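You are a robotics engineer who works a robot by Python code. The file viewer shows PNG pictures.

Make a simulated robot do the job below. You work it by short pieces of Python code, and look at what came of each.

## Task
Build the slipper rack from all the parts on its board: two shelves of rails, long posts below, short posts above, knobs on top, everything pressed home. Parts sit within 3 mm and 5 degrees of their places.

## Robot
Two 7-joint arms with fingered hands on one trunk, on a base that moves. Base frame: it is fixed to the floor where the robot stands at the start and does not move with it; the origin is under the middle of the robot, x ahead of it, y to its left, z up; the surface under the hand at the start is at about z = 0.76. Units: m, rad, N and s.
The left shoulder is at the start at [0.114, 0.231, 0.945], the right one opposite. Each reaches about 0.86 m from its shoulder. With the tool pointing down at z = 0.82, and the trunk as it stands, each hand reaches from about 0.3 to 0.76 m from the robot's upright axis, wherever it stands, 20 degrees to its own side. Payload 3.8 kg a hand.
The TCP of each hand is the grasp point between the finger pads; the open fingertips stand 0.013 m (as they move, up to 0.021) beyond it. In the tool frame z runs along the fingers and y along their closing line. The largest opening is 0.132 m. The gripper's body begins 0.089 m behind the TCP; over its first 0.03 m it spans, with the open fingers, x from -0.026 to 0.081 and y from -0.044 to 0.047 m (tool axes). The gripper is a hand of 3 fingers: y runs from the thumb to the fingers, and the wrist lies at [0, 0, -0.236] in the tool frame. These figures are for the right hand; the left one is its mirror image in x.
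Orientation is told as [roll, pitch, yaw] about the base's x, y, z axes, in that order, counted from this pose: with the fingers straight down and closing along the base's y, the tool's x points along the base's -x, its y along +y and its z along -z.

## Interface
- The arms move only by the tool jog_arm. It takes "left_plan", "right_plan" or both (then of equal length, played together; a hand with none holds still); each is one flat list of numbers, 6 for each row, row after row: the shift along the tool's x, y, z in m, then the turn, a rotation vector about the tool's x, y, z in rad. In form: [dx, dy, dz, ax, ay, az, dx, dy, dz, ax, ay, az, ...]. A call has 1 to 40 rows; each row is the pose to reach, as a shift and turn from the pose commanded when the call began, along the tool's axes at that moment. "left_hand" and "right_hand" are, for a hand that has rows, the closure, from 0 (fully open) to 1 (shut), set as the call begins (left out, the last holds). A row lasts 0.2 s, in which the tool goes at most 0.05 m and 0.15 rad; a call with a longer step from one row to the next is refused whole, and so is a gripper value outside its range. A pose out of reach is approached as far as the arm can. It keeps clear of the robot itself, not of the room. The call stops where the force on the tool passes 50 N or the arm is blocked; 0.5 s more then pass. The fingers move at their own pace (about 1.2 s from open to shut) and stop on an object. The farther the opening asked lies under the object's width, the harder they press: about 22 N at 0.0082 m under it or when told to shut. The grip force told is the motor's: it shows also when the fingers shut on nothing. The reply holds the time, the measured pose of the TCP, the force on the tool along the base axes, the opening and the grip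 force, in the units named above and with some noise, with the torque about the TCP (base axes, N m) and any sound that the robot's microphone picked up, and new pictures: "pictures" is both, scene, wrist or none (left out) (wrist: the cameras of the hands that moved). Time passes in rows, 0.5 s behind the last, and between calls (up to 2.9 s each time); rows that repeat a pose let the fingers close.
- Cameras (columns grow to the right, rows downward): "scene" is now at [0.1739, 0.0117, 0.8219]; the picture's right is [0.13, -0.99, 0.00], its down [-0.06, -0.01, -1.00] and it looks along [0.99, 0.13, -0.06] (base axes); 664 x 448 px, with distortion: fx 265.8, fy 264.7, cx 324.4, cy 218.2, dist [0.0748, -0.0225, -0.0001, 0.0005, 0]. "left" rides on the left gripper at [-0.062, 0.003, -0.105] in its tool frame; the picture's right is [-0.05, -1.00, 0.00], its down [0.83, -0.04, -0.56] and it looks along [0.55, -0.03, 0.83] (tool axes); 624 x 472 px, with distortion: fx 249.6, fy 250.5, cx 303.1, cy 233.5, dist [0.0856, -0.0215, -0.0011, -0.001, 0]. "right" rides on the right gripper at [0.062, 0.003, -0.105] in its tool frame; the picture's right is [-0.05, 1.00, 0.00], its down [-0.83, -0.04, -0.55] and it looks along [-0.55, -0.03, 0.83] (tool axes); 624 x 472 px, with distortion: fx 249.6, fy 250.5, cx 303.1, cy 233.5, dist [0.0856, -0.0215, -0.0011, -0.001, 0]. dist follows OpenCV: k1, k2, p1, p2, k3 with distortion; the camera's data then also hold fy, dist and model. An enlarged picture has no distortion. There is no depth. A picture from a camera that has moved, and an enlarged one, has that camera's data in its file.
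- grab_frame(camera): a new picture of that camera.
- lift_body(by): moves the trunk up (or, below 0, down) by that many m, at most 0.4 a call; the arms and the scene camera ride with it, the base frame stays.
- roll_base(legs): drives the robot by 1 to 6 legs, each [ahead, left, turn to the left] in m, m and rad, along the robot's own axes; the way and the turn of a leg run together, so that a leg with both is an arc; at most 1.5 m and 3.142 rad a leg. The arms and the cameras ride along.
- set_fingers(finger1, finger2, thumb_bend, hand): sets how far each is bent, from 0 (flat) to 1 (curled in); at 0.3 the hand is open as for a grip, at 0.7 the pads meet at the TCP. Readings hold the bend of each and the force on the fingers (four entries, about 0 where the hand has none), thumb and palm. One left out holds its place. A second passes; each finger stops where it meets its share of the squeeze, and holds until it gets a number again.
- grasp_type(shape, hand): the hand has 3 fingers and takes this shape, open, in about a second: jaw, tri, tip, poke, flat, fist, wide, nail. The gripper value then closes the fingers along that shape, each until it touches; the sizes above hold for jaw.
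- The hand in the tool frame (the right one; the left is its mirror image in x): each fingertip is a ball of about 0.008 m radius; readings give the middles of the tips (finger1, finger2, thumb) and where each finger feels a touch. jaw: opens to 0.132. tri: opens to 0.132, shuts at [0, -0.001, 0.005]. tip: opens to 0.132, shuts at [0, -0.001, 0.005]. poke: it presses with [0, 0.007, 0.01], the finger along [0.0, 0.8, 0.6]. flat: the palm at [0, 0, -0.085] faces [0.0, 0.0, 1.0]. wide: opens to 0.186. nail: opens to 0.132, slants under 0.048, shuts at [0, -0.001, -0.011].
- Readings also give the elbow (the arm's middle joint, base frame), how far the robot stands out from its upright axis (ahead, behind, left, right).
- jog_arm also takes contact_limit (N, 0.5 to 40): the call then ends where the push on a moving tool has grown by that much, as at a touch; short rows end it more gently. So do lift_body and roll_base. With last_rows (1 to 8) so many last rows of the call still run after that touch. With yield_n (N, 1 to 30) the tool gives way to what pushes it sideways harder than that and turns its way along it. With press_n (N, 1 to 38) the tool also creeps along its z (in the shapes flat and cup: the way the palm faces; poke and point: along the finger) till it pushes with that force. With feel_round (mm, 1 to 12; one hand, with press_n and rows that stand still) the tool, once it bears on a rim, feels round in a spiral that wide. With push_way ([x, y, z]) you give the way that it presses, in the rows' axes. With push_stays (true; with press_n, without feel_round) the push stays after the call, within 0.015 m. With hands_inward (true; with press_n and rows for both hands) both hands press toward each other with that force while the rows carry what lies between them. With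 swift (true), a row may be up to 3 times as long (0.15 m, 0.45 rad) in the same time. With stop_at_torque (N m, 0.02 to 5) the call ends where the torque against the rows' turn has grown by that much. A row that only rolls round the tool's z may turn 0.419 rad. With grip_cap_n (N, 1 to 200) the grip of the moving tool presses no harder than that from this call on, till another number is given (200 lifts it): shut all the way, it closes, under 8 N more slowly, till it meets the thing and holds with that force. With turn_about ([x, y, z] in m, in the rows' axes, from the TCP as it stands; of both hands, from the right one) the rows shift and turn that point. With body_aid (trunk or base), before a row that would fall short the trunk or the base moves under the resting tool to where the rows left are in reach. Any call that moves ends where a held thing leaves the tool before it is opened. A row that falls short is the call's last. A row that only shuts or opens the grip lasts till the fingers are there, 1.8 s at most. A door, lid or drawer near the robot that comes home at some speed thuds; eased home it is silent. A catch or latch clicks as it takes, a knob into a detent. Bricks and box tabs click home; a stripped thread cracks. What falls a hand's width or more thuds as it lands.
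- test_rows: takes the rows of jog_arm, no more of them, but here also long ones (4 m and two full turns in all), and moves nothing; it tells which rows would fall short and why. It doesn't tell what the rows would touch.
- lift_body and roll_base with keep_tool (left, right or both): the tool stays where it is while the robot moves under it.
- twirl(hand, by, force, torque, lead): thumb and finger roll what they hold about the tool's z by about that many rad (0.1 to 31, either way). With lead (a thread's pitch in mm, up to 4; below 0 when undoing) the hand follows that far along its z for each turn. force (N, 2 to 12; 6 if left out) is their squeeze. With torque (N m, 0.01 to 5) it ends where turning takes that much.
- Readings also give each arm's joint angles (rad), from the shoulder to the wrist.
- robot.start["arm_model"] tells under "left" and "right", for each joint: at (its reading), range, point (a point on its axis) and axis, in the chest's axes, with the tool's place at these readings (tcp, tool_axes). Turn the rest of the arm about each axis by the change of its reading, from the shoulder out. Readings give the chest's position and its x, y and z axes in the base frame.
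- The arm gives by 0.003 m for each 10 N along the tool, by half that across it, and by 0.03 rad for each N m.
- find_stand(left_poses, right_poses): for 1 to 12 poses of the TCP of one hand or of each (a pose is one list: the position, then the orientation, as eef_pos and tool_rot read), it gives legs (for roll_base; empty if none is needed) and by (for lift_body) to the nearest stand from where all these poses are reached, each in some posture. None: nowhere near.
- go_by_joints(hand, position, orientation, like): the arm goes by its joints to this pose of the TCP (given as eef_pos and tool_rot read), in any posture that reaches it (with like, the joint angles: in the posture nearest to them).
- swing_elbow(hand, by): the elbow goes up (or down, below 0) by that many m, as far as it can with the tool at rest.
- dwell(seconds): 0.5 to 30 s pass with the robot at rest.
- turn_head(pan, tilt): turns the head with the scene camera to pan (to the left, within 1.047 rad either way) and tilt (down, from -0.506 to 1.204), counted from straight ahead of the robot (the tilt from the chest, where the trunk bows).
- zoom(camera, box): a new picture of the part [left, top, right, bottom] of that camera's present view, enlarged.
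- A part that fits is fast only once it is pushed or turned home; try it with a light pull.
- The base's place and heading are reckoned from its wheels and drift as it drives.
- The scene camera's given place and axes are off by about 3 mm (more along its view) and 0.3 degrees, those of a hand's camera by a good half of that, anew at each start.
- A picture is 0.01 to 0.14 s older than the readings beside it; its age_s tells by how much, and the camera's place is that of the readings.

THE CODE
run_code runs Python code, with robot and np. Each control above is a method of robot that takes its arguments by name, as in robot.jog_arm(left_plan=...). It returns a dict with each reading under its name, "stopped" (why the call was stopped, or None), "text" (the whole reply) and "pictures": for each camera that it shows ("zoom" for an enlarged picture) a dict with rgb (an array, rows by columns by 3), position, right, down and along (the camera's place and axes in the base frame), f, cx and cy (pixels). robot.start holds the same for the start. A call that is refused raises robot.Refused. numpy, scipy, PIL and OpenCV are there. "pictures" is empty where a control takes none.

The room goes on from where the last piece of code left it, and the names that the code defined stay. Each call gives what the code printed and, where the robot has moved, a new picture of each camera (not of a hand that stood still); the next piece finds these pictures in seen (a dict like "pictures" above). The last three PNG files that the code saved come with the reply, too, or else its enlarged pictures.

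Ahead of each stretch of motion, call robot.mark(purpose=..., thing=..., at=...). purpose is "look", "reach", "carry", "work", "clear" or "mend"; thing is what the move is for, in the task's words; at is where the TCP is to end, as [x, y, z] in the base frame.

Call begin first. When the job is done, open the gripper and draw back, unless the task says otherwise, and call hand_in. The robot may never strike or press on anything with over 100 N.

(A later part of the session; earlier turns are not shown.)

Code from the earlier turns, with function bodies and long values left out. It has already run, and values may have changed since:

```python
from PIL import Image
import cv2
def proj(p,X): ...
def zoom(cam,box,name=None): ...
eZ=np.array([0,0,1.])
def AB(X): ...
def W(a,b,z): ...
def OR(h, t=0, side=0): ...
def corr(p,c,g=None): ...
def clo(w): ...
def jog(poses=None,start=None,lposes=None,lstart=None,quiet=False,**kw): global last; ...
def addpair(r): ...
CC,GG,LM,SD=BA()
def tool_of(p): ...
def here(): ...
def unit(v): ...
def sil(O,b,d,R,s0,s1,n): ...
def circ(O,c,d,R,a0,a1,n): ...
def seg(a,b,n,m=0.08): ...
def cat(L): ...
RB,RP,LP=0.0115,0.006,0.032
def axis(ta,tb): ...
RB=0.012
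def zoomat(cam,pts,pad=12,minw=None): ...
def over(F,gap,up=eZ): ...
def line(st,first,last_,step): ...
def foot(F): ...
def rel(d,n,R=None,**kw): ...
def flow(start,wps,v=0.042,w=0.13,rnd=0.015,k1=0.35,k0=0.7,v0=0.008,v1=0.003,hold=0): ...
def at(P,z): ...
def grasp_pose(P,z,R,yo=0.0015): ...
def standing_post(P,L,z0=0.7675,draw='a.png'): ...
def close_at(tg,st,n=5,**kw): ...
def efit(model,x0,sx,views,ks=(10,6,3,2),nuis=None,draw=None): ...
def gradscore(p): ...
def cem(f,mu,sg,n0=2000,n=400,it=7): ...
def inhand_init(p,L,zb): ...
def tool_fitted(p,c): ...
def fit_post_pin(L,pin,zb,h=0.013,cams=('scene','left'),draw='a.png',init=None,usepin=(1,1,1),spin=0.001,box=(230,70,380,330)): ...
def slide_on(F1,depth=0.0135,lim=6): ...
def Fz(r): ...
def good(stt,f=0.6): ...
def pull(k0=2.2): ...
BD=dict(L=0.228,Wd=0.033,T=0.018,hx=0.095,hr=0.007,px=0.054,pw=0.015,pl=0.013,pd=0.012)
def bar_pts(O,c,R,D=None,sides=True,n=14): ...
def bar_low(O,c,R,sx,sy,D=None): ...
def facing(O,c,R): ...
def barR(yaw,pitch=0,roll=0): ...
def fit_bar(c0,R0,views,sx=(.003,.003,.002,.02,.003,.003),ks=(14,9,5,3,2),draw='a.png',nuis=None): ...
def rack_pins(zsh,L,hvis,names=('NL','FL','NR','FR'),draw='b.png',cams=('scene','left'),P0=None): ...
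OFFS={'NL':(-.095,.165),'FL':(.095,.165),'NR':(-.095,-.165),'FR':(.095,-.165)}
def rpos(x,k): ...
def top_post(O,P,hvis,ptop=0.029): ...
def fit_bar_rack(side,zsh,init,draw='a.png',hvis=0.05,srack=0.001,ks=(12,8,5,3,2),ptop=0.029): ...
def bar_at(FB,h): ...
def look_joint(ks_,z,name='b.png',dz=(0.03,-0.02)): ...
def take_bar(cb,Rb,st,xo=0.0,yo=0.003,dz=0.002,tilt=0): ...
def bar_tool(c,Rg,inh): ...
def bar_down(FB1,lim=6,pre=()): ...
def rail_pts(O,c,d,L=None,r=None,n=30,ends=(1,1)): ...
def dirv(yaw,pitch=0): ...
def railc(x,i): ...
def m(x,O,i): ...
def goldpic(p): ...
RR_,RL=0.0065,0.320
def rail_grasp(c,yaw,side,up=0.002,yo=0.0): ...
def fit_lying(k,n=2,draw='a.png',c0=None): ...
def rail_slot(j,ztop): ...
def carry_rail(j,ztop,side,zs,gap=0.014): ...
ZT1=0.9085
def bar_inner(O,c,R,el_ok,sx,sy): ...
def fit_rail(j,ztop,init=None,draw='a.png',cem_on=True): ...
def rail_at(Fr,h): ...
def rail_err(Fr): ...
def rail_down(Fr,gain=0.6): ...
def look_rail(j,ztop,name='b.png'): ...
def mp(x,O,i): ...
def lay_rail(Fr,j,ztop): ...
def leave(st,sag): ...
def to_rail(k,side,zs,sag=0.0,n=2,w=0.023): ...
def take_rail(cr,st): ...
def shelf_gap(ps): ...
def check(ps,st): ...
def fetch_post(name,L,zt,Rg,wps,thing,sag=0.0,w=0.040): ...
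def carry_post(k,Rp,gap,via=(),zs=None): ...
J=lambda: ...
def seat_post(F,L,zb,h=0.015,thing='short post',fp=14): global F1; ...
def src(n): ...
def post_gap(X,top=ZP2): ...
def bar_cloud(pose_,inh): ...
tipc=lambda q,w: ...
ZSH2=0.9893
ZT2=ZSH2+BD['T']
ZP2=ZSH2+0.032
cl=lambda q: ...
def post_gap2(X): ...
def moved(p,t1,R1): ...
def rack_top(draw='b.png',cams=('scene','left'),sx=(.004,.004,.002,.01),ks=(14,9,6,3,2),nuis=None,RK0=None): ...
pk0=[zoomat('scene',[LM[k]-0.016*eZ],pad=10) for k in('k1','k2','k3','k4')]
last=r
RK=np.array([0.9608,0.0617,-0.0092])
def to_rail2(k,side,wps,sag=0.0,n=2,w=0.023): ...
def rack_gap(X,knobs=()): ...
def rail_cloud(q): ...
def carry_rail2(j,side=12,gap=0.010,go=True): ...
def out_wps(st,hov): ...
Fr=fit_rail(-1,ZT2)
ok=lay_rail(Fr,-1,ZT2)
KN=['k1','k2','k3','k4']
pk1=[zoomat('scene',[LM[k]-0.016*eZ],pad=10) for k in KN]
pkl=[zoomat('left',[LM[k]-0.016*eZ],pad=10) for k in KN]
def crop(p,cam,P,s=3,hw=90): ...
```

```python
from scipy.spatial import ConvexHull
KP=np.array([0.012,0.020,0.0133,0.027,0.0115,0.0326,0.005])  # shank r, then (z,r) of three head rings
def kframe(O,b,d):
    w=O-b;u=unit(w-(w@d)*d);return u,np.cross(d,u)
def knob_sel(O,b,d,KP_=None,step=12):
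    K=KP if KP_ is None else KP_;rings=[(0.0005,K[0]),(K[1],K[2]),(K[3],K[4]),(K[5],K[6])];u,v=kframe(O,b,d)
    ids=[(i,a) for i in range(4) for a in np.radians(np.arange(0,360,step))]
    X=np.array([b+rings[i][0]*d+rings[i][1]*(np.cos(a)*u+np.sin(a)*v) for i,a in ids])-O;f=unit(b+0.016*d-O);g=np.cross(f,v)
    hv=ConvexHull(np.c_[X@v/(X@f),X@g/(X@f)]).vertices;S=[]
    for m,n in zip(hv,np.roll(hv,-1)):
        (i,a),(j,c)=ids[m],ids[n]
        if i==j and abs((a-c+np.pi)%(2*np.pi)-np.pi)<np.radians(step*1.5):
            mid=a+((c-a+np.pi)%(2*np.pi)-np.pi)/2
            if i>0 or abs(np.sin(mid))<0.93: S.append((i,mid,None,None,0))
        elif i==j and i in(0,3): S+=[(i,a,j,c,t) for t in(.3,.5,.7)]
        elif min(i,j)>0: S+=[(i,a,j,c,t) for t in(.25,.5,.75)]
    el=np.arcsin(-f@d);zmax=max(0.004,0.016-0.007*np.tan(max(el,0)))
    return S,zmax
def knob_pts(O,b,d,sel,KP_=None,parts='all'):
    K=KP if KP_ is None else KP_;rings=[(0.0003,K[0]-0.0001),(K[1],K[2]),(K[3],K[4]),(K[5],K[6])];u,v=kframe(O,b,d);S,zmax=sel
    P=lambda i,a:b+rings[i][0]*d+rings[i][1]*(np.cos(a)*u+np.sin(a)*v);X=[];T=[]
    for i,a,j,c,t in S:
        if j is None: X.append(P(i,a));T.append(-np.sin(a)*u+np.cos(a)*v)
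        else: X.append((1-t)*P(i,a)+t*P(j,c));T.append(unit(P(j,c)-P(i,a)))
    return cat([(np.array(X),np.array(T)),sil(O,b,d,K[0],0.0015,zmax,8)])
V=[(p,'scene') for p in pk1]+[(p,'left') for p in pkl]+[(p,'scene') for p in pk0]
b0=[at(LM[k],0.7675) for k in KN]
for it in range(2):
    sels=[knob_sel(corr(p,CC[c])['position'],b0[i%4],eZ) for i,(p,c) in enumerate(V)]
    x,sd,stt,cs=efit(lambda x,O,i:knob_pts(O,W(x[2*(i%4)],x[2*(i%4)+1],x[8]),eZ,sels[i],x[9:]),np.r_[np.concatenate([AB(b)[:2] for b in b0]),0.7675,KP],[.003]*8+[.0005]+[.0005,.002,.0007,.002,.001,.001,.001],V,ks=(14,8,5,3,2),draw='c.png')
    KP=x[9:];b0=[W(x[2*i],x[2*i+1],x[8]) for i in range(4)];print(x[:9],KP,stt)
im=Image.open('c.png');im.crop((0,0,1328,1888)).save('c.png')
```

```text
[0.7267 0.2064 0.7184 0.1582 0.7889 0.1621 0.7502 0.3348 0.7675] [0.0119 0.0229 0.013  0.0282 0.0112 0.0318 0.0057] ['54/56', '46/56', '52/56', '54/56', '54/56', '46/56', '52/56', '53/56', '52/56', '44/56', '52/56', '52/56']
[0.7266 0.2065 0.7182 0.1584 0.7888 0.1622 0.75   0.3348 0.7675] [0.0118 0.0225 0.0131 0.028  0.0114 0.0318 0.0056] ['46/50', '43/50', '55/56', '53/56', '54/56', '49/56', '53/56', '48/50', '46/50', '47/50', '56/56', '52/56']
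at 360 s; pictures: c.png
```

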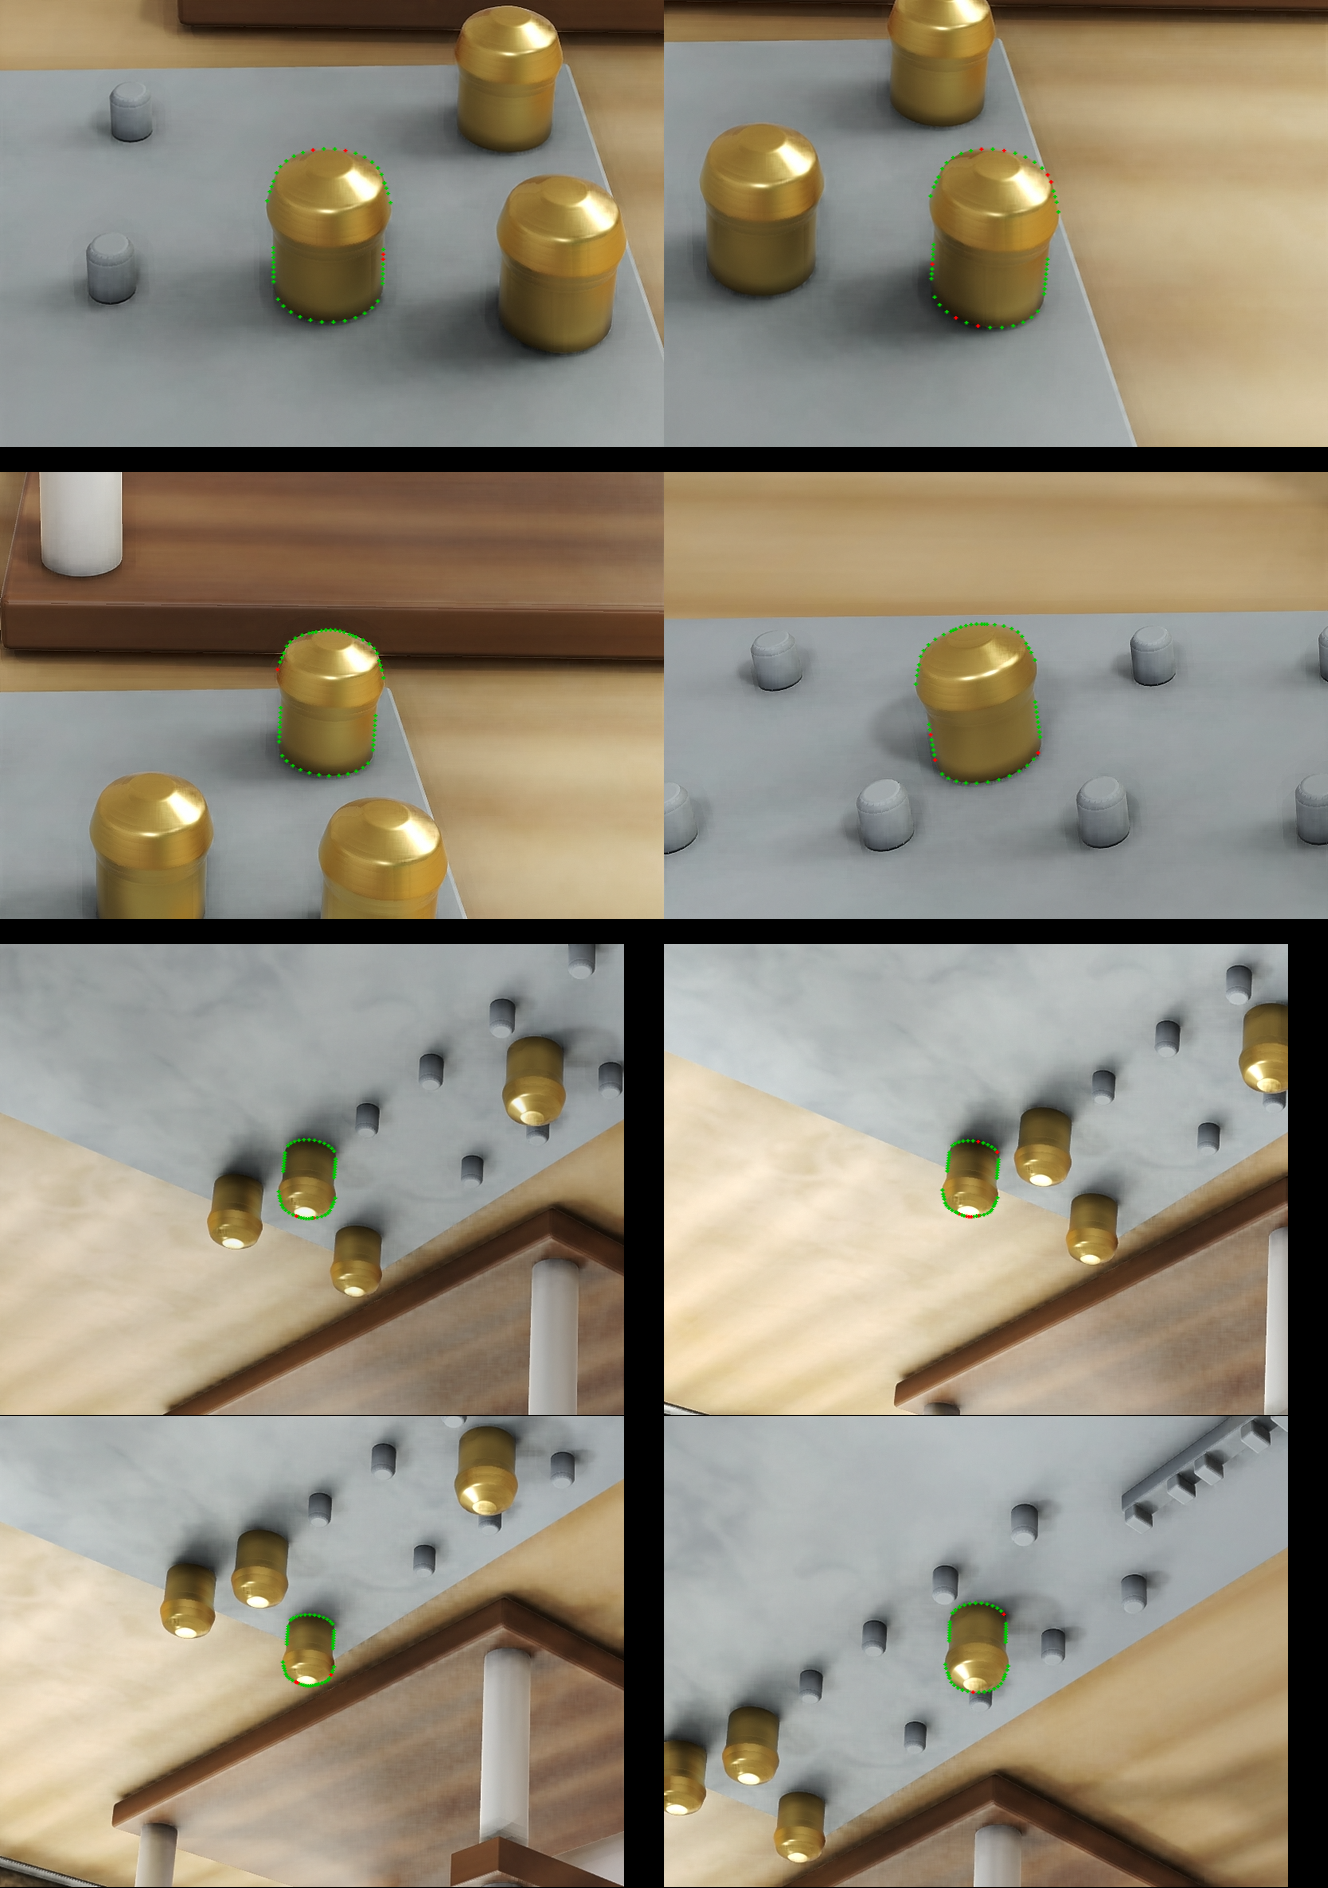

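```python
KB={k:b for k,b in zip(KN,b0)};KP[0]=0.0119;ZG=0.016;ON=[];LEFT=list(KN)
def hand_balls(q,w):
    B=[]
    for x,s_ in((0,-1),(0.012,1),(-0.012,1)): B+=[(x,s_*(w/2+0.009),0.006,0.010),(x,s_*(w/2+0.020),-0.004,0.010),(x,s_*(w/2+0.031),-0.014,0.012),(x,s_*(w/2*0.7+0.042),-0.055,0.014)]
    B+=[(0,0,-0.115,0.048),(0.062,0.003,-0.105,0.022),(-0.04,0,-0.135,0.02),(0,0,-0.175,0.042),(0,0,-0.236,0.04)];B=np.array(B)
    return q[0]+B[:,:3]@q[1].T,B[:,3]
def obst(X,skip=()):
    c=rpos(np.r_[RK[0],RK[1],0,RK[2]],(0,0));Y=AB(X-c);G=[]
    for zc in(ZSH2+0.0088,ZT1-0.0088):
        for s_ in(1,-1): G.append(np.linalg.norm(np.maximum(np.abs(Y-[0,s_*0.165,zc])-[0.116,0.018,0.0088],0),axis=1))
        for j in(-1,0,1): G.append(np.sqrt((Y[:,0]-j*0.055)**2+np.maximum(abs(Y[:,1])-0.16,0)**2+(Y[:,2]-zc-0.004)**2)-RR_)
    def cyl(P,r_,top): return np.hypot(np.maximum(np.linalg.norm((X-P)[:,:2],axis=1)-r_,0),np.maximum(X[:,2]-top,0))
    for k in OFFS:
        P=rpos(np.r_[RK[0],RK[1],0,RK[2]],k);G.append(cyl(P,0.012,ZSH2))
        if k not in skip: G.append(cyl(P,0.013,1.0395) if k in ON else cyl(P,0.006,ZP2))
    for k in LEFT:
        if k not in skip: G.append(cyl(KB[k],0.013,0.7995))
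    return np.min(G,0)
def hand_gap(ps,w,skip=()):
    out=[]
    for q in ps: X,r_=hand_balls(q,w);out.append(round(float((obst(X,skip)-r_).min()),3))
    return out
def standing_knob(P,draw='c.png'):
    p=zoom('right',[235,130,375,290]);t,R=tool_of(p);q=corr(p,CC['right']);sel=knob_sel(q['position'],P,eZ);sc=gradscore(p)
    x0=cem(lambda v:sc(q,*knob_pts(q['position'],W(*v),eZ,sel)),AB(P),[.0025,.0025,.0015])
    x,sd,stt,cs=efit(lambda x,O,i:knob_pts(O,W(*x),eZ,sel),x0,[.002,.002,.0015],[(p,'right')],ks=(8,5,3,2),nuis=(1e-6,1e-6),draw=draw)
    print('knob',x,'off mm',((x-AB(P))*1000).round(1),sd,stt);return W(*x),(t,R)
def to_knob(name,Rg,wps,sag,w=0.040,go=True,up=0.010):
    st=here();g=grasp_pose(KB[name],0.7675+ZG,Rg,0.002);s0,pre=leave(st,sag)
    ps=pre+flow(st,list(wps(st))+[(at(g[0],0.865),Rg),(g[0]+up*eZ,Rg)],hold=1,rnd=0.013);check(ps+[g],s0);print(len(ps),'shelf',round(shelf_gap(ps),3),hand_gap(ps+[g],w))
    if not go: return
    robot.mark(purpose='reach',thing='knob',at=list(g[0]))
    r=jog(ps,s0,right_hand=clo(w));addpair(r)
    return standing_knob(KB[name])
w1=lambda st:[(at(st[0],1.04),st[1]),(W(0.80,0.115,1.035),OR(-86,4,7)),(W(0.735,0.19,0.93),OR(-80,10))]
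to_knob('k1',OR(-80,10),w1,0.006,go=False)
```

```text
19 shelf 0.036 [0.009, 0.01, 0.013, 0.018, 0.021, 0.027, 0.052, 0.052, 0.034, 0.032, 0.045, 0.053, 0.032, 0.015, 0.007, 0.006, 0.006, 0.006, 0.006, 0.006]
at 360 s; pictures: scene
```

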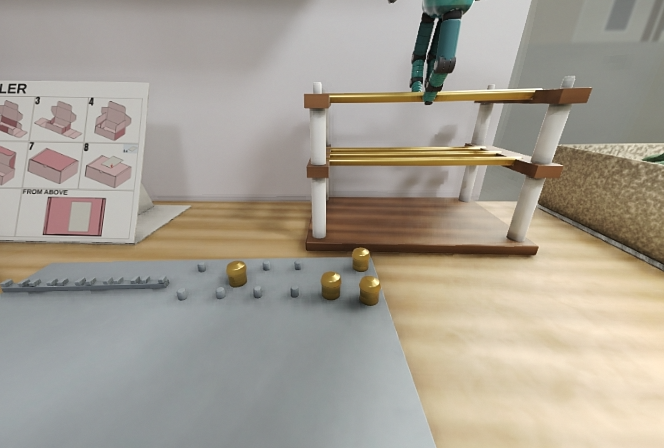

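```python
b,st=to_knob('k1',OR(-80,10),w1,0.006,w=0.042)
print(st[1].T@(b+ZG*eZ-st[0]),last['right_finger forces'])
```

```text
19 shelf 0.036 [0.008, 0.01, 0.014, 0.019, 0.021, 0.027, 0.051, 0.052, 0.034, 0.032, 0.044, 0.053, 0.032, 0.016, 0.008, 0.007, 0.007, 0.007, 0.007, 0.007]
t 363.6 stop: None | TCP [0.7214 0.2048 0.7999] rpy [ -0.5  -9.6 -79.9] F [-0.9 -0.4  0.1] T [ 0.01  0.01 -0.01] w 0.0442 g 0.1 elb [ 0.82 -0.03  1.11]
   > right joints allow a turn about the tool's z of: [1.222, -4.712]
   > stops so far: 1
knob [0.7279 0.2078 0.7684] off mm [1.3 1.3 0.9] [0.0001 0.0003 0.0003] ['42/52']
[0.0033 0.0065 0.0136] [0.0, 0.0, 0.0, 0.0, 0.0, 0.1]
at 364 s; pictures: scene, right, c.png
```

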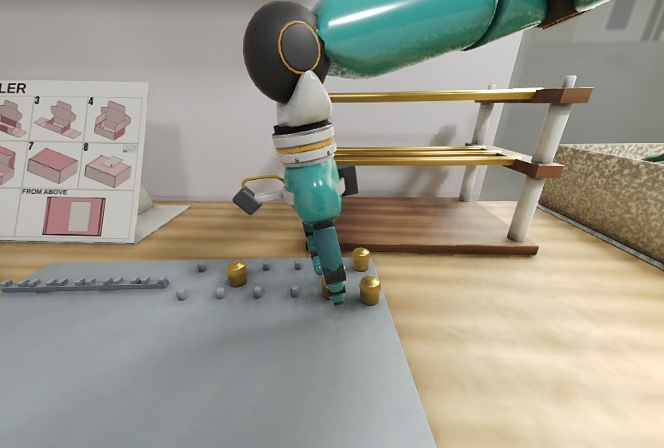

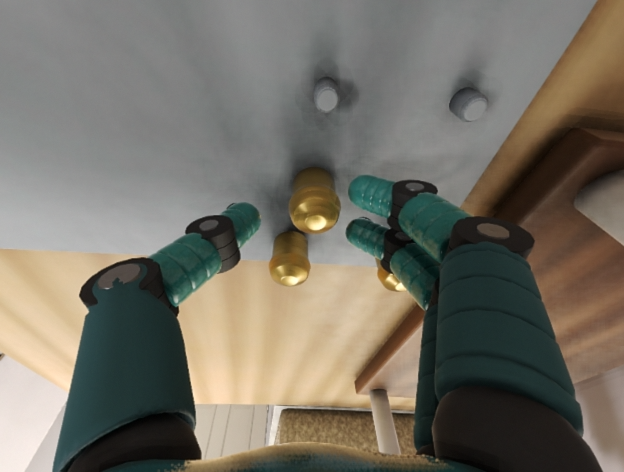

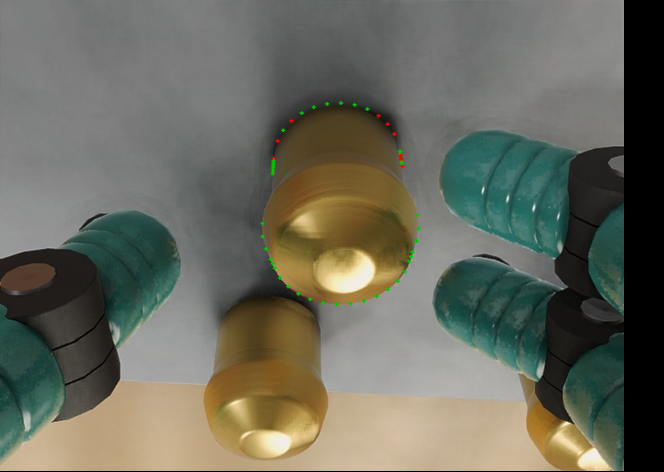

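```python
def grip_knob(name,Rg):
    b,st=standing_knob(KB[name],draw=None);print('in tool',st[1].T@(b+ZG*eZ-st[0]))
    tg=grasp_pose(b,b[2]+ZG,Rg,0.002)
    r=jog(flow(st,[tg],v=0.005,v0=0.004,v1=0.002),st,contact_limit=5);addpair(r)
    b,st=standing_knob(KB[name]);e=st[1].T@(b+ZG*eZ-st[0]);print('in tool',e,r['right_finger forces'])
    tg=grasp_pose(b,b[2]+ZG,st[1],0.002);d=tg[0]-st[0]
    if np.linalg.norm(d)>0.005: raise RuntimeError('large error')
    r=close_at((st[0]+0.8*d,st[1]),st,n=4);addpair(r)
    b,st=standing_knob(KB[name]);LEFT.remove(name)
    return dict(bt=st[1].T@(b-st[0]),dt=st[1].T@eZ)
K0=grip_knob('k1',OR(-80,10));print(K0)
```

```text
knob [0.7279 0.2077 0.7684] off mm [1.3 1.2 0.8] [0.0001 0.0003 0.0003] ['44/52']
in tool [0.0032 0.0065 0.0136]
t 364.7 stop: None | TCP [0.726  0.2078 0.7914] rpy [ -0.1  -9.9 -79.5] F [0.2 0.3 0.3] T [-0.    0.04  0.  ] w 0.0442 g 0.0 elb [ 0.81 -0.02  1.11]
   > right joints allow a turn about the tool's z of: [1.222, -4.712]
   > stops so far: 1
knob [0.7285 0.2074 0.768 ] off mm [2.  0.9 0.4] [0.0001 0.0002 0.0002] ['47/52']
in tool [-0.0009  0.0027  0.0069] [0.1, 0.1, 0.0, 0.0, 0.0, 0.1]
t 366.0 stop: None | TCP [0.7258 0.2074 0.7889] rpy [ -0.1  -9.9 -79.5] F [ 0.9 -0.5  0.5] T [0.   0.   0.02] w 0.0142 g 6.9 elb [ 0.81 -0.03  1.11]
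   > right joints allow a turn about the tool's z of: [1.222, -4.712]
   > stops so far: 1
   tips [[0.0118, 0.016, 0.0061], [-0.0123, 0.0159, 0.0057], [0.0001, -0.0188, 0.005]] [1.2, 1.4, 0.0, 0.0, 2.3, 0.1]
knob [0.7284 0.2074 0.7676] off mm [1.8 0.9 0.1] [0.0001 0.0003 0.0003] ['31/52']
{'bt': array([0.0028, 0.002 , 0.0217]), 'dt': array([-0.1689,  0.0006, -0.9856])}
at 366 s; pictures: scene, right, c.png
```

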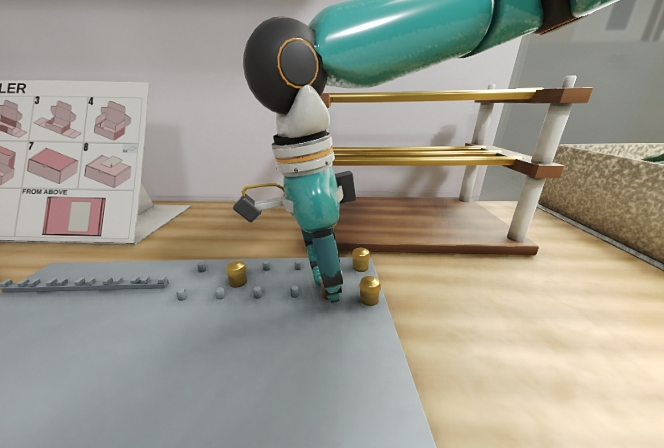

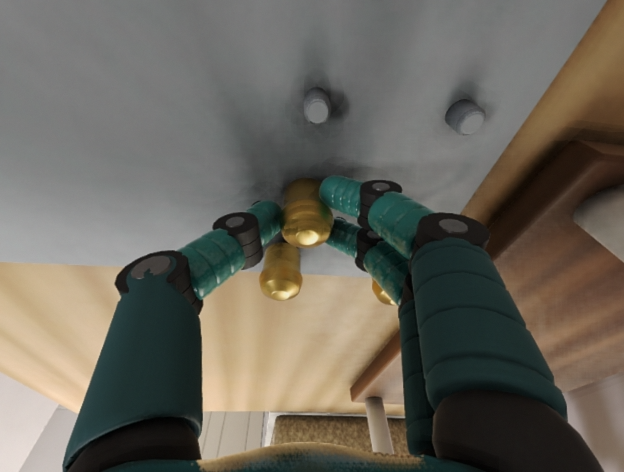

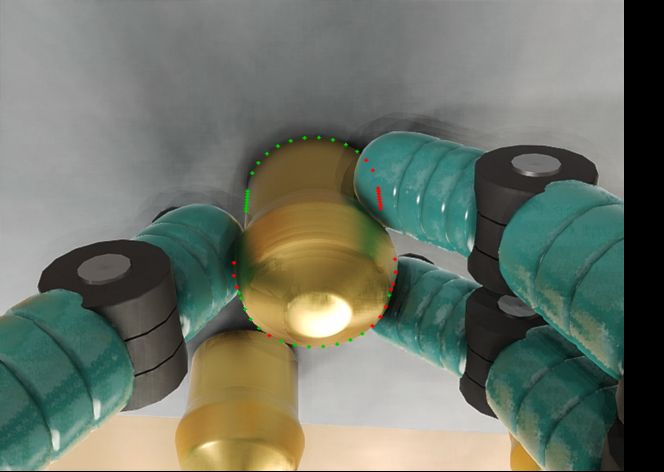

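```python
g=robot.grab_frame(camera='right');print({k:g[k] for k in g if k in('right_grasp_force','right_width','right_finger forces','right_fingertips')})
def knob_cloud(q,K): b=q[0]+q[1]@K['bt'];return np.array([b+0.012*np.array([np.cos(a),np.sin(a),0]) for a in np.arange(0,6.28,0.8)]+[b])
def pin_of(k): return rpos(np.r_[RK[0],RK[1],ZP2,RK[2]],k)
def carry_knob(k,K,Rp,via,gap=0.012,off=np.zeros(3),go=True):
    st=here();tg=(pin_of(k)+gap*eZ+off-Rp@K['bt'],Rp)
    ps=flow(st,[(at(st[0],0.85),st[1])]+list(via)+[tg],hold=1,rnd=0.014,v0=0.005);check(ps,st)
    print(len(ps),'shelf',round(shelf_gap(ps),3),'hand',hand_gap(ps,0.016),'knob',[round(float(obst(knob_cloud(q,K)).min()),3) for q in ps])
    if not go: return
    robot.mark(purpose='carry',thing='knob',at=list(at(tg[0],1.028)))
    r=jog(ps,st);addpair(r);print(r['right_fingertips'],r['right_finger forces'])
def fit_knob(k,K,draw='a.png',first=True,pinvis=True):
    ph=zoom('right',[235,130,375,290]);t,R=tool_of(ph);b,d=t+R@K['bt'],R@K['dt'];pin=pin_of(k);x0r=np.r_[RK[0],RK[1],ZSH2,RK[2]]
    other={'N':'F','F':'N'}[k[0]]+k[1]
    V=[(ph,'right')]+[(zoomat(c,[b+0.034*d,pin-0.06*eZ],pad=4),c) for c in('scene','left')];qs=[corr(p,CC[c]) for p,c in V]
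    sels=[knob_sel(q['position'],b,d) for q in qs];da=AB(d);x0=np.r_[AB(b),da[0]/da[2],da[1]/da[2],x0r]
    if first:
        scs=[gradscore(p) for p,_ in V]
        def score(v):
            bb,dd=W(*v[:3]),axis(v[3],v[4]);tot=0
            for i in range(3):
                X,T=knob_pts(qs[i]['position'],bb,dd,sels[i]);tot+=scs[i](qs[i],X+(W(*v[5:8]) if i==0 else W(*v[8:11]) if i==2 else 0),T)
            return tot
        x0[:5]=cem(score,np.r_[x0[:5],np.zeros(6)],[.0015,.0015,.0015,.03,.03]+[.0008]*6,n0=1200,n=250,it=7)[:5]
    s_=1 if k[1]=='L' else -1;hv=max(0.003,min(0.0135,b[2]-ZT2-0.002))
    def bar(x): return rpos(x[5:9],(x[9],s_*0.165+x[10]))+BD['T']*eZ,barR(x[8]+(np.pi if s_>0 else 0))
    x0=np.r_[x0,0,0];fc=[facing(q['position'],*bar(x0)) for q in qs]
    def m(x,O,i):
        out=[knob_pts(O,W(*x[:3]),axis(x[3],x[4]),sels[i])]
        if i>0:
            for kk in(k,other):
                P=rpos(x[5:9],kk)
                if not(i==1 and kk=='FL'): out.append(sil(O,P,eZ,RB,-0.035,-0.008,6))
                if kk==k and not pinvis or kk in ON: continue
                top=hv if kk==k else 0.0125
                out.append(sil(O,P,eZ,RP,BD['T']+0.002,BD['T']+min(top,0.0125),7))
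                if kk!=k or b[2]>ZP2+0.003: out.append(circ(O,P+0.0318*eZ,eZ,RP-0.001,*((150,210) if i==2 else(-40,40)),5))
            c,Rb=bar(x);out+=bar_low(O,c,Rb,*fc[i])
        return cat(out)
    x,sd,stt,cs=efit(m,x0,[.002,.002,.002,.03,.03,.001,.001,.0007,.002,.0005,.0005],V,ks=(8,5,3,2,2),draw=draw)
    b=W(*x[:3]);d=axis(x[3],x[4]);pn=rpos(x[5:9],k)+0.032*eZ;tf,Rf=tool_fitted(ph,cs[0])
    print('foot',x[:3],'lean',np.degrees(x[3:5]).round(2),'pin',AB(pn),'foot-pin mm',(AB(b-pn)*1000).round(2),'sd',(sd[:3]*1000).round(2),np.degrees(sd[3:5]).round(2),stt,'hand err',(AB(t-tf)*1000).round(1))
    return dict(b=b,d=d,pin=pn,tool=(tf,Rf),bt=Rf.T@(b-tf),dt=Rf.T@d)
viaFR=[(W(0.755,0.13,1.01),OR(-58,10)),(W(0.83,0.03,1.064),OR(-35,10)),(W(1.0,-0.085,1.064),OR(-18,10))]
carry_knob('FR',K0,OR(-18,10),viaFR,go=False)
```

```text
{}
23 shelf 0.052 hand [0.023, 0.023, 0.025, 0.039, 0.059, 0.052, 0.051, 0.064, 0.073, 0.075, 0.068, 0.055, 0.042, 0.038, 0.04, 0.04, 0.037, 0.028, 0.024, 0.022, 0.02, 0.019, 0.019] knob [0.025, 0.025, 0.025, 0.032, 0.061, 0.097, 0.102, 0.105, 0.11, 0.095, 0.076, 0.057, 0.036, 0.034, 0.034, 0.035, 0.032, 0.019, 0.014, 0.013, 0.012, 0.012, 0.012]
at 366 s; pictures: scene
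```

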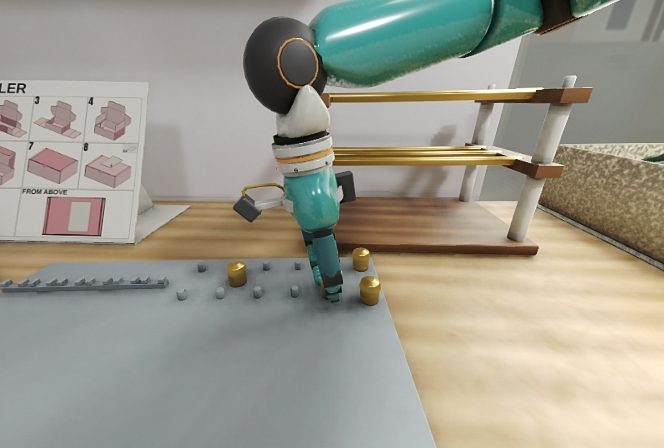

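```python
carry_knob('FR',K0,OR(-18,10),viaFR)
F=fit_knob('FR',K0)
```

```text
23 shelf 0.052 hand [0.023, 0.023, 0.025, 0.039, 0.059, 0.052, 0.051, 0.064, 0.073, 0.075, 0.068, 0.055, 0.042, 0.038, 0.04, 0.04, 0.037, 0.028, 0.024, 0.022, 0.02, 0.019, 0.019] knob [0.025, 0.025, 0.025, 0.032, 0.061, 0.097, 0.102, 0.105, 0.11, 0.095, 0.076, 0.057, 0.036, 0.034, 0.034, 0.035, 0.032, 0.019, 0.014, 0.013, 0.012, 0.012, 0.012]
t 370.8 stop: None | TCP [ 1.0499 -0.1072  1.057 ] rpy [ -0.4 -10.1 -18.3] F [ 0.2 -1.2  0.3] T [-0.02 -0.02 -0.01] w 0.0153 g 22.5 elb [ 0.73 -0.18  1.23]
   > right joints allow a turn about the tool's z of: [3.84, -2.094]
   > stops so far: 1
[[0.012, 0.0135, 0.0049], [-0.0123, 0.0136, 0.0051], [0.0003, -0.0163, 0.0034]] [10.1, 9.3, 0.1, 0.1, 18.6, 0.1]
foot [ 1.0523 -0.1038  1.0364] lean [-0.53  3.04] pin [ 1.0541 -0.1041  1.0211] foot-pin mm [-1.78  0.29 15.3 ] sd [0.82 0.72 0.54] [0.58 0.38] ['32/52', '76/140', '108/142'] hand err [ 0.5 -1.8 -2.1]
at 371 s; pictures: scene, right, a.png
```

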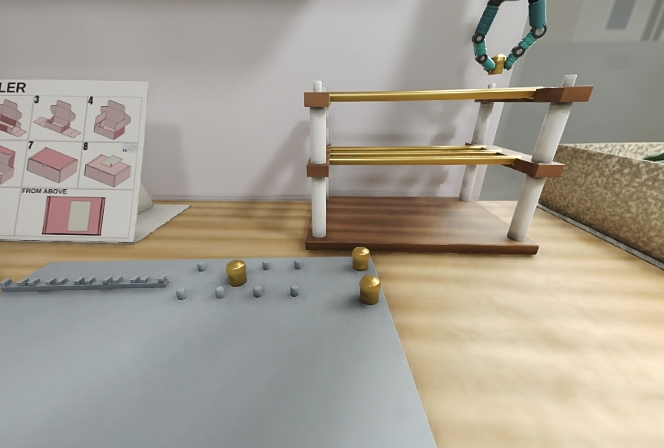

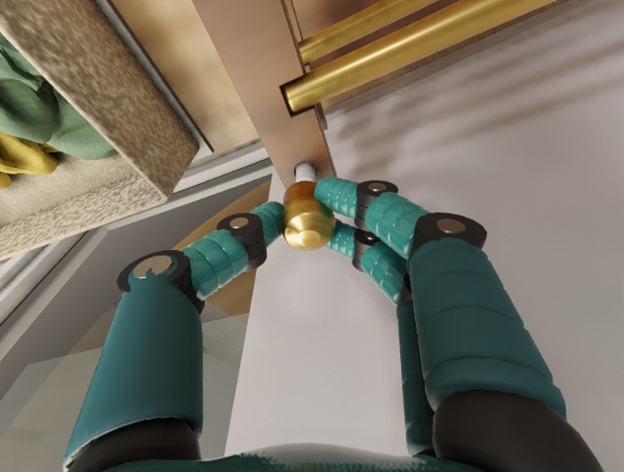

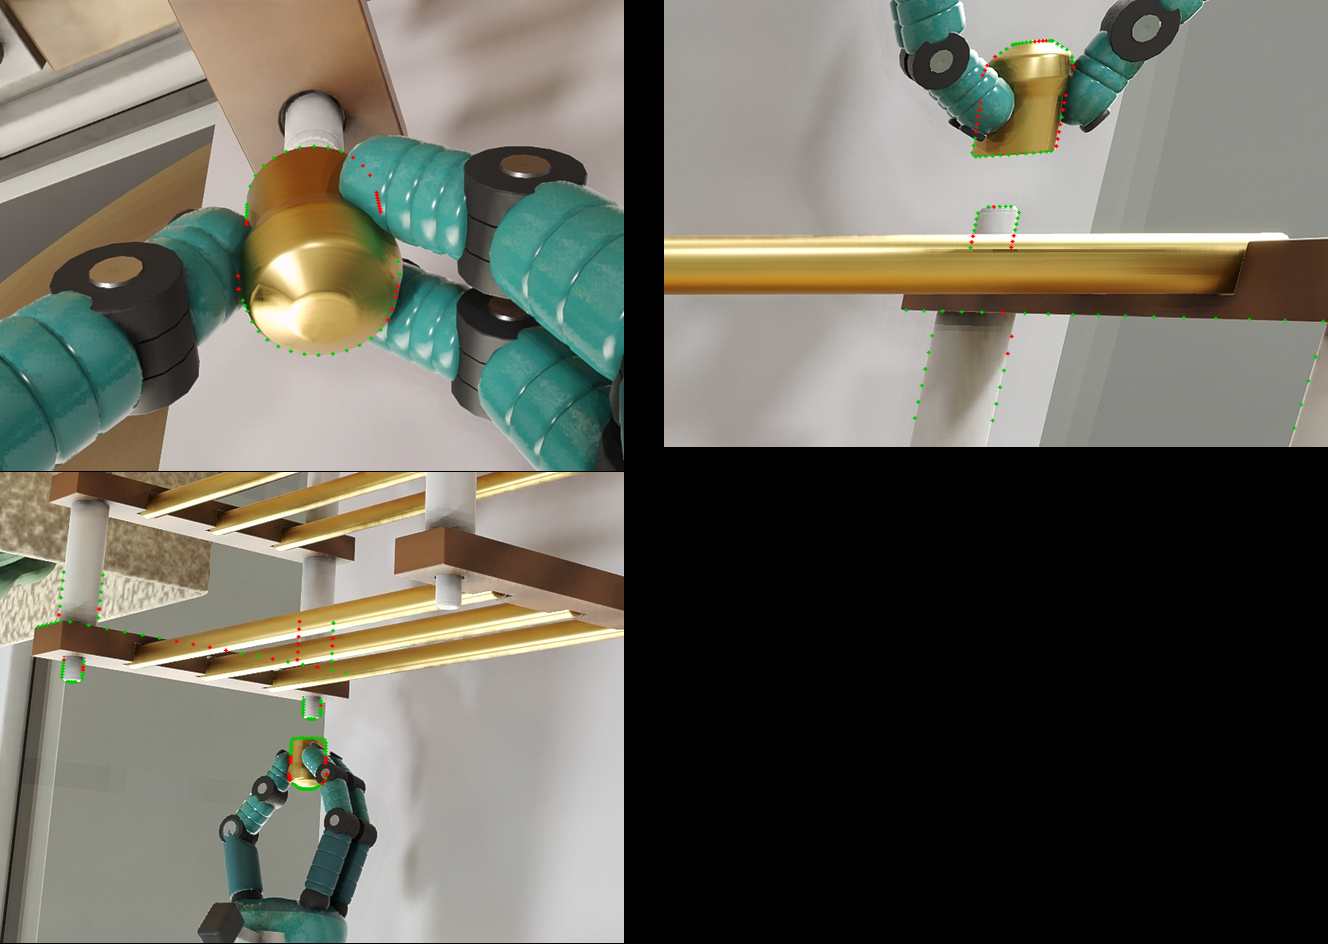

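```python
def fit_knob(k,K,draw='a.png',first=True,pinvis=True):
    ph=zoom('right',[215,70,395,270]);t,R=tool_of(ph);b,d=t+R@K['bt'],R@K['dt'];pin=pin_of(k);x0r=np.r_[RK[0],RK[1],ZSH2,RK[2]]
    other={'N':'F','F':'N'}[k[0]]+k[1]
    V=[(ph,'right')]+[(zoomat(c,[b+0.034*d,pin-0.06*eZ],pad=4),c) for c in('scene','left')];qs=[corr(p,CC[c]) for p,c in V]
    sels=[knob_sel(q['position'],b,d) for q in qs];da=AB(d);x0=np.r_[AB(b),da[0]/da[2],da[1]/da[2],x0r]
    if first:
        scs=[gradscore(p) for p,_ in V]
        def score(v):
            bb,dd=W(*v[:3]),axis(v[3],v[4]);tot=0
            for i in range(3):
                X,T=knob_pts(qs[i]['position'],bb,dd,sels[i]);tot+=scs[i](qs[i],X+(W(*v[5:8]) if i==0 else W(*v[8:11]) if i==2 else 0),T)
            return tot
        x0[:5]=cem(score,np.r_[x0[:5],np.zeros(6)],[.0015,.0015,.0015,.03,.03]+[.0008]*6,n0=1200,n=250,it=7)[:5]
    s_=1 if k[1]=='L' else -1;hv=max(0.003,min(0.0135,b[2]-ZT2-0.002));gap=b[2]-ZT2
    def bar(x): return rpos(x[5:9],(x[9],s_*0.165+x[10]))+BD['T']*eZ,barR(x[8]+(np.pi if s_>0 else 0))
    x0=np.r_[x0,0,0];fc=[facing(q['position'],*bar(x0)) for q in qs];fa=1 if k[0]=='F' else -1
    def m(x,O,i):
        out=[knob_pts(O,W(*x[:3]),axis(x[3],x[4]),sels[i])];c,Rb=bar(x)
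        if i>0:
            for kk in(k,other):
                P=rpos(x[5:9],kk)
                if not(i==1 and kk=='FL' or i==2 and kk=='FR'): out.append(sil(O,P,eZ,RB,-0.035,-0.008,6))
                if kk==k and not pinvis or kk in ON: continue
                top=hv if kk==k else 0.0125
                out.append(sil(O,P,eZ,RP,BD['T']+(0.005 if i==1 and kk=='FR' else 0.002),BD['T']+min(top,0.0125),7))
                if kk!=k or b0z>ZP2+0.003: out.append(circ(O,P+0.0318*eZ,eZ,RP-0.001,*((150,210) if i==2 else(-40,40)),5))
            if not(i==2 and k[1]=='R'): out+=bar_low(O,c,Rb,*fc[i])
        else:
            ex=-s_*fa*Rb[:,0];ey=Rb[:,1];L,w=BD['L']/2,BD['Wd']/2;P=lambda a,b_:c+a*ex+b_*ey
            if fa>0:
                out+=[seg(P(0.064,w),P(0.092,w),7),seg(P(0.045,-w),P(0.095,-w),10),seg(P(0.0625,w),P(0.0625,w-BD['pl']),4,.15),seg(P(0.0625,w-BD['pl']),P(0.0475,w-BD['pl']),4,.15)]
            else: out+=[seg(P(L,w),P(0.09,w),6),seg(P(L,-w),P(0.09,-w),6),seg(P(L,w),P(L,-w),10)]
            if gap>0.019: out+=[circ(O,P(0.095,0),eZ,BD['hr'],-80,80,10),sil(O,rpos(x[5:9],k),eZ,RP,BD['T']+0.002,BD['T']+min(0.012,gap-0.014),4)]
        return cat(out)
    b0z=b[2]
    x,sd,stt,cs=efit(m,x0,[.002,.002,.002,.03,.03,.001,.001,.0007,.002,.0005,.0005],V,ks=(10,7,4,3,2,2),draw=draw)
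    b=W(*x[:3]);d=axis(x[3],x[4]);pn=rpos(x[5:9],k)+0.032*eZ;tf,Rf=tool_fitted(ph,cs[0])
    print('foot',x[:3],'lean',np.degrees(x[3:5]).round(2),'pin',AB(pn),'foot-pin mm',(AB(b-pn)*1000).round(2),'sd',(sd[:3]*1000).round(2),np.degrees(sd[3:5]).round(2),stt,'hand err',(AB(t-tf)*1000).round(1),'bar',(x[9:]*1000).round(2))
    return dict(b=b,d=d,pin=pn,tool=(tf,Rf),bt=Rf.T@(b-tf),dt=Rf.T@d)
F=fit_knob('FR',F,first=False,draw='b.png')
ps=flow(F['tool'],[over(F,0.0045)],v=0.02,hold=1);check(ps,F['tool'])
r=jog(ps,F['tool']);addpair(r)
F1=fit_knob('FR',F,first=True)
```

```text
foot [ 1.0535 -0.1047  1.0363] lean [-1.21  3.28] pin [ 1.0541 -0.1044  1.021 ] foot-pin mm [-0.66 -0.32 15.28] sd [0.77 0.68 0.54] [0.57 0.38] ['70/95', '76/140', '86/106'] hand err [-0.8 -0.9 -1.7] bar [-0.53 -0.21]
t 371.7 stop: None | TCP [ 1.052  -0.1085  1.0476] rpy [  2.2  -8.1 -18.6] F [ 0.2  0.2 -0.2] T [-0.01  0.01  0.02] w 0.0153 g 21.6 elb [ 0.73 -0.18  1.23]
   > right joints allow a turn about the tool's z of: [3.84, -2.094]
   > stops so far: 1
foot [ 1.0546 -0.1049  1.0268] lean [-1.24  0.45] pin [ 1.0541 -0.1041  1.0212] foot-pin mm [ 0.52 -0.79  5.54] sd [0.76 0.68 0.54] [0.51 0.35] ['55/77', '87/140', '90/106'] hand err [-0.6 -0.8 -0.7] bar [-0.29 -0.15]
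at 372 s; pictures: scene, right, b.png, a.png
```

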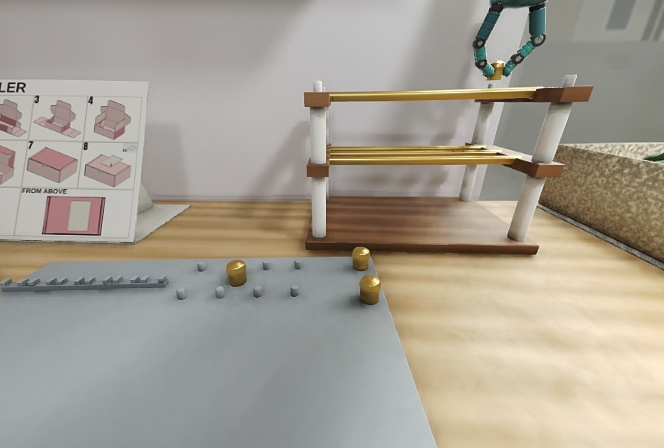

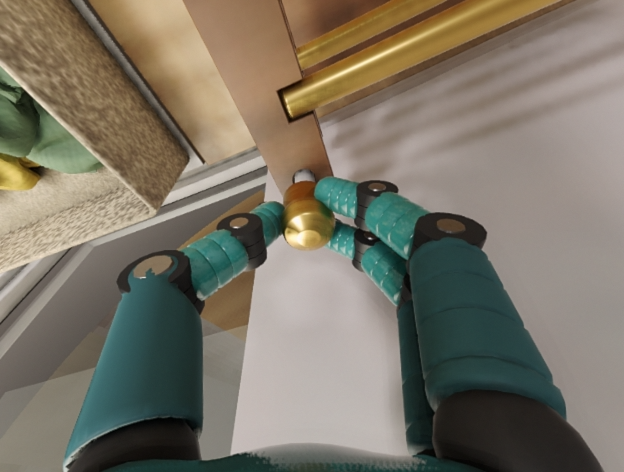

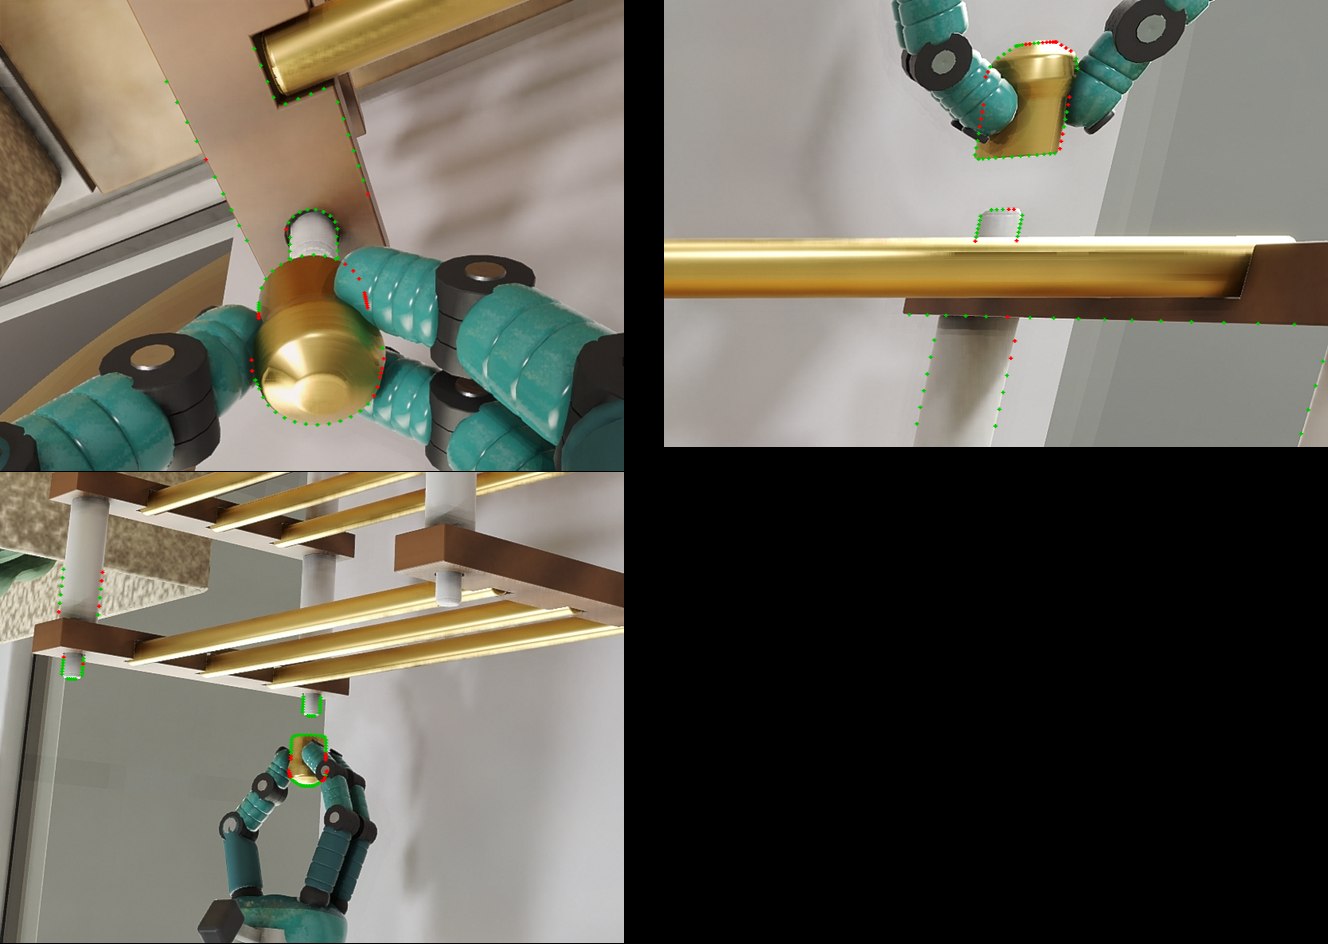

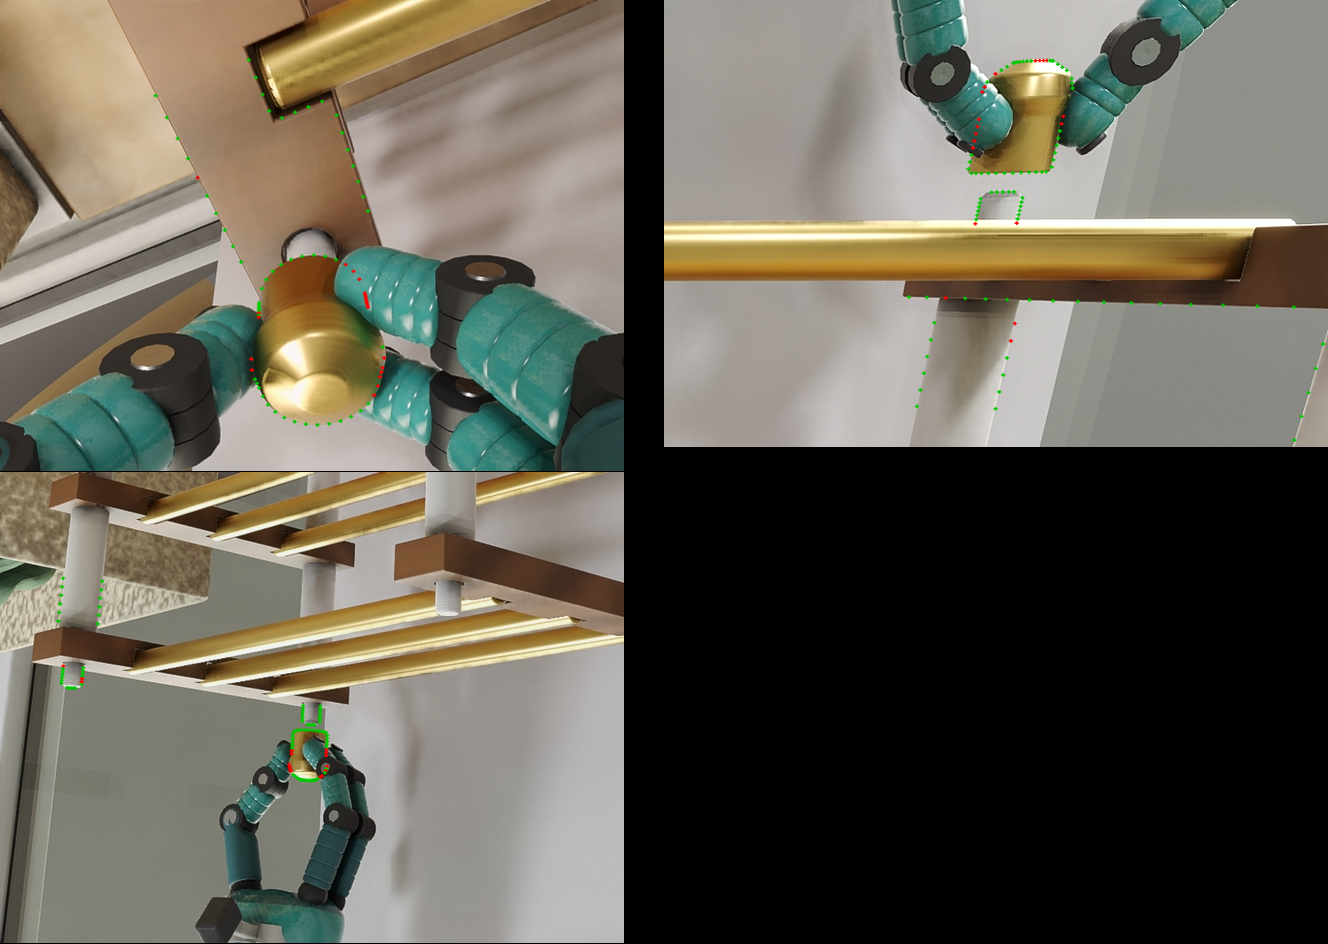

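```python
robot.mark(purpose='work',thing='knob',at=list(over(F1,-0.0145)[0]))
r=slide_on(F1,depth=0.015);addpair(r);print(r['right_fingertips'],r['right_finger forces'])
F2=fit_knob('FR',F1,first=False,pinvis=False)
```

```text
t 374.0 stop: None | TCP [ 1.0518 -0.1072  1.0275] rpy [  2.5  -6.6 -18.7] F [ 0.1 -0.2  3.2] T [0.01 0.01 0.01] w 0.0154 g 22.0 elb [ 0.74 -0.19  1.22]
   > right joints allow a turn about the tool's z of: [3.84, -2.094]
   > heard: snap
   > stops so far: 1
[[0.012, 0.0135, 0.0049], [-0.0123, 0.0136, 0.0051], [0.0003, -0.0163, 0.0034]] [11.0, 9.6, 0.1, 0.0, 19.5, 0.0]
foot [ 1.0544 -0.1041  1.008 ] lean [-1.26  0.58] pin [ 1.0542 -0.1043  1.0213] foot-pin mm [  0.26   0.21 -13.33] sd [0.8  0.71 0.55] [0.52 0.38] ['46/77', '65/121', '67/87'] hand err [-1.4 -0.7  1. ] bar [-0.12  0.09]
at 374 s; pictures: scene, right, a.png
```

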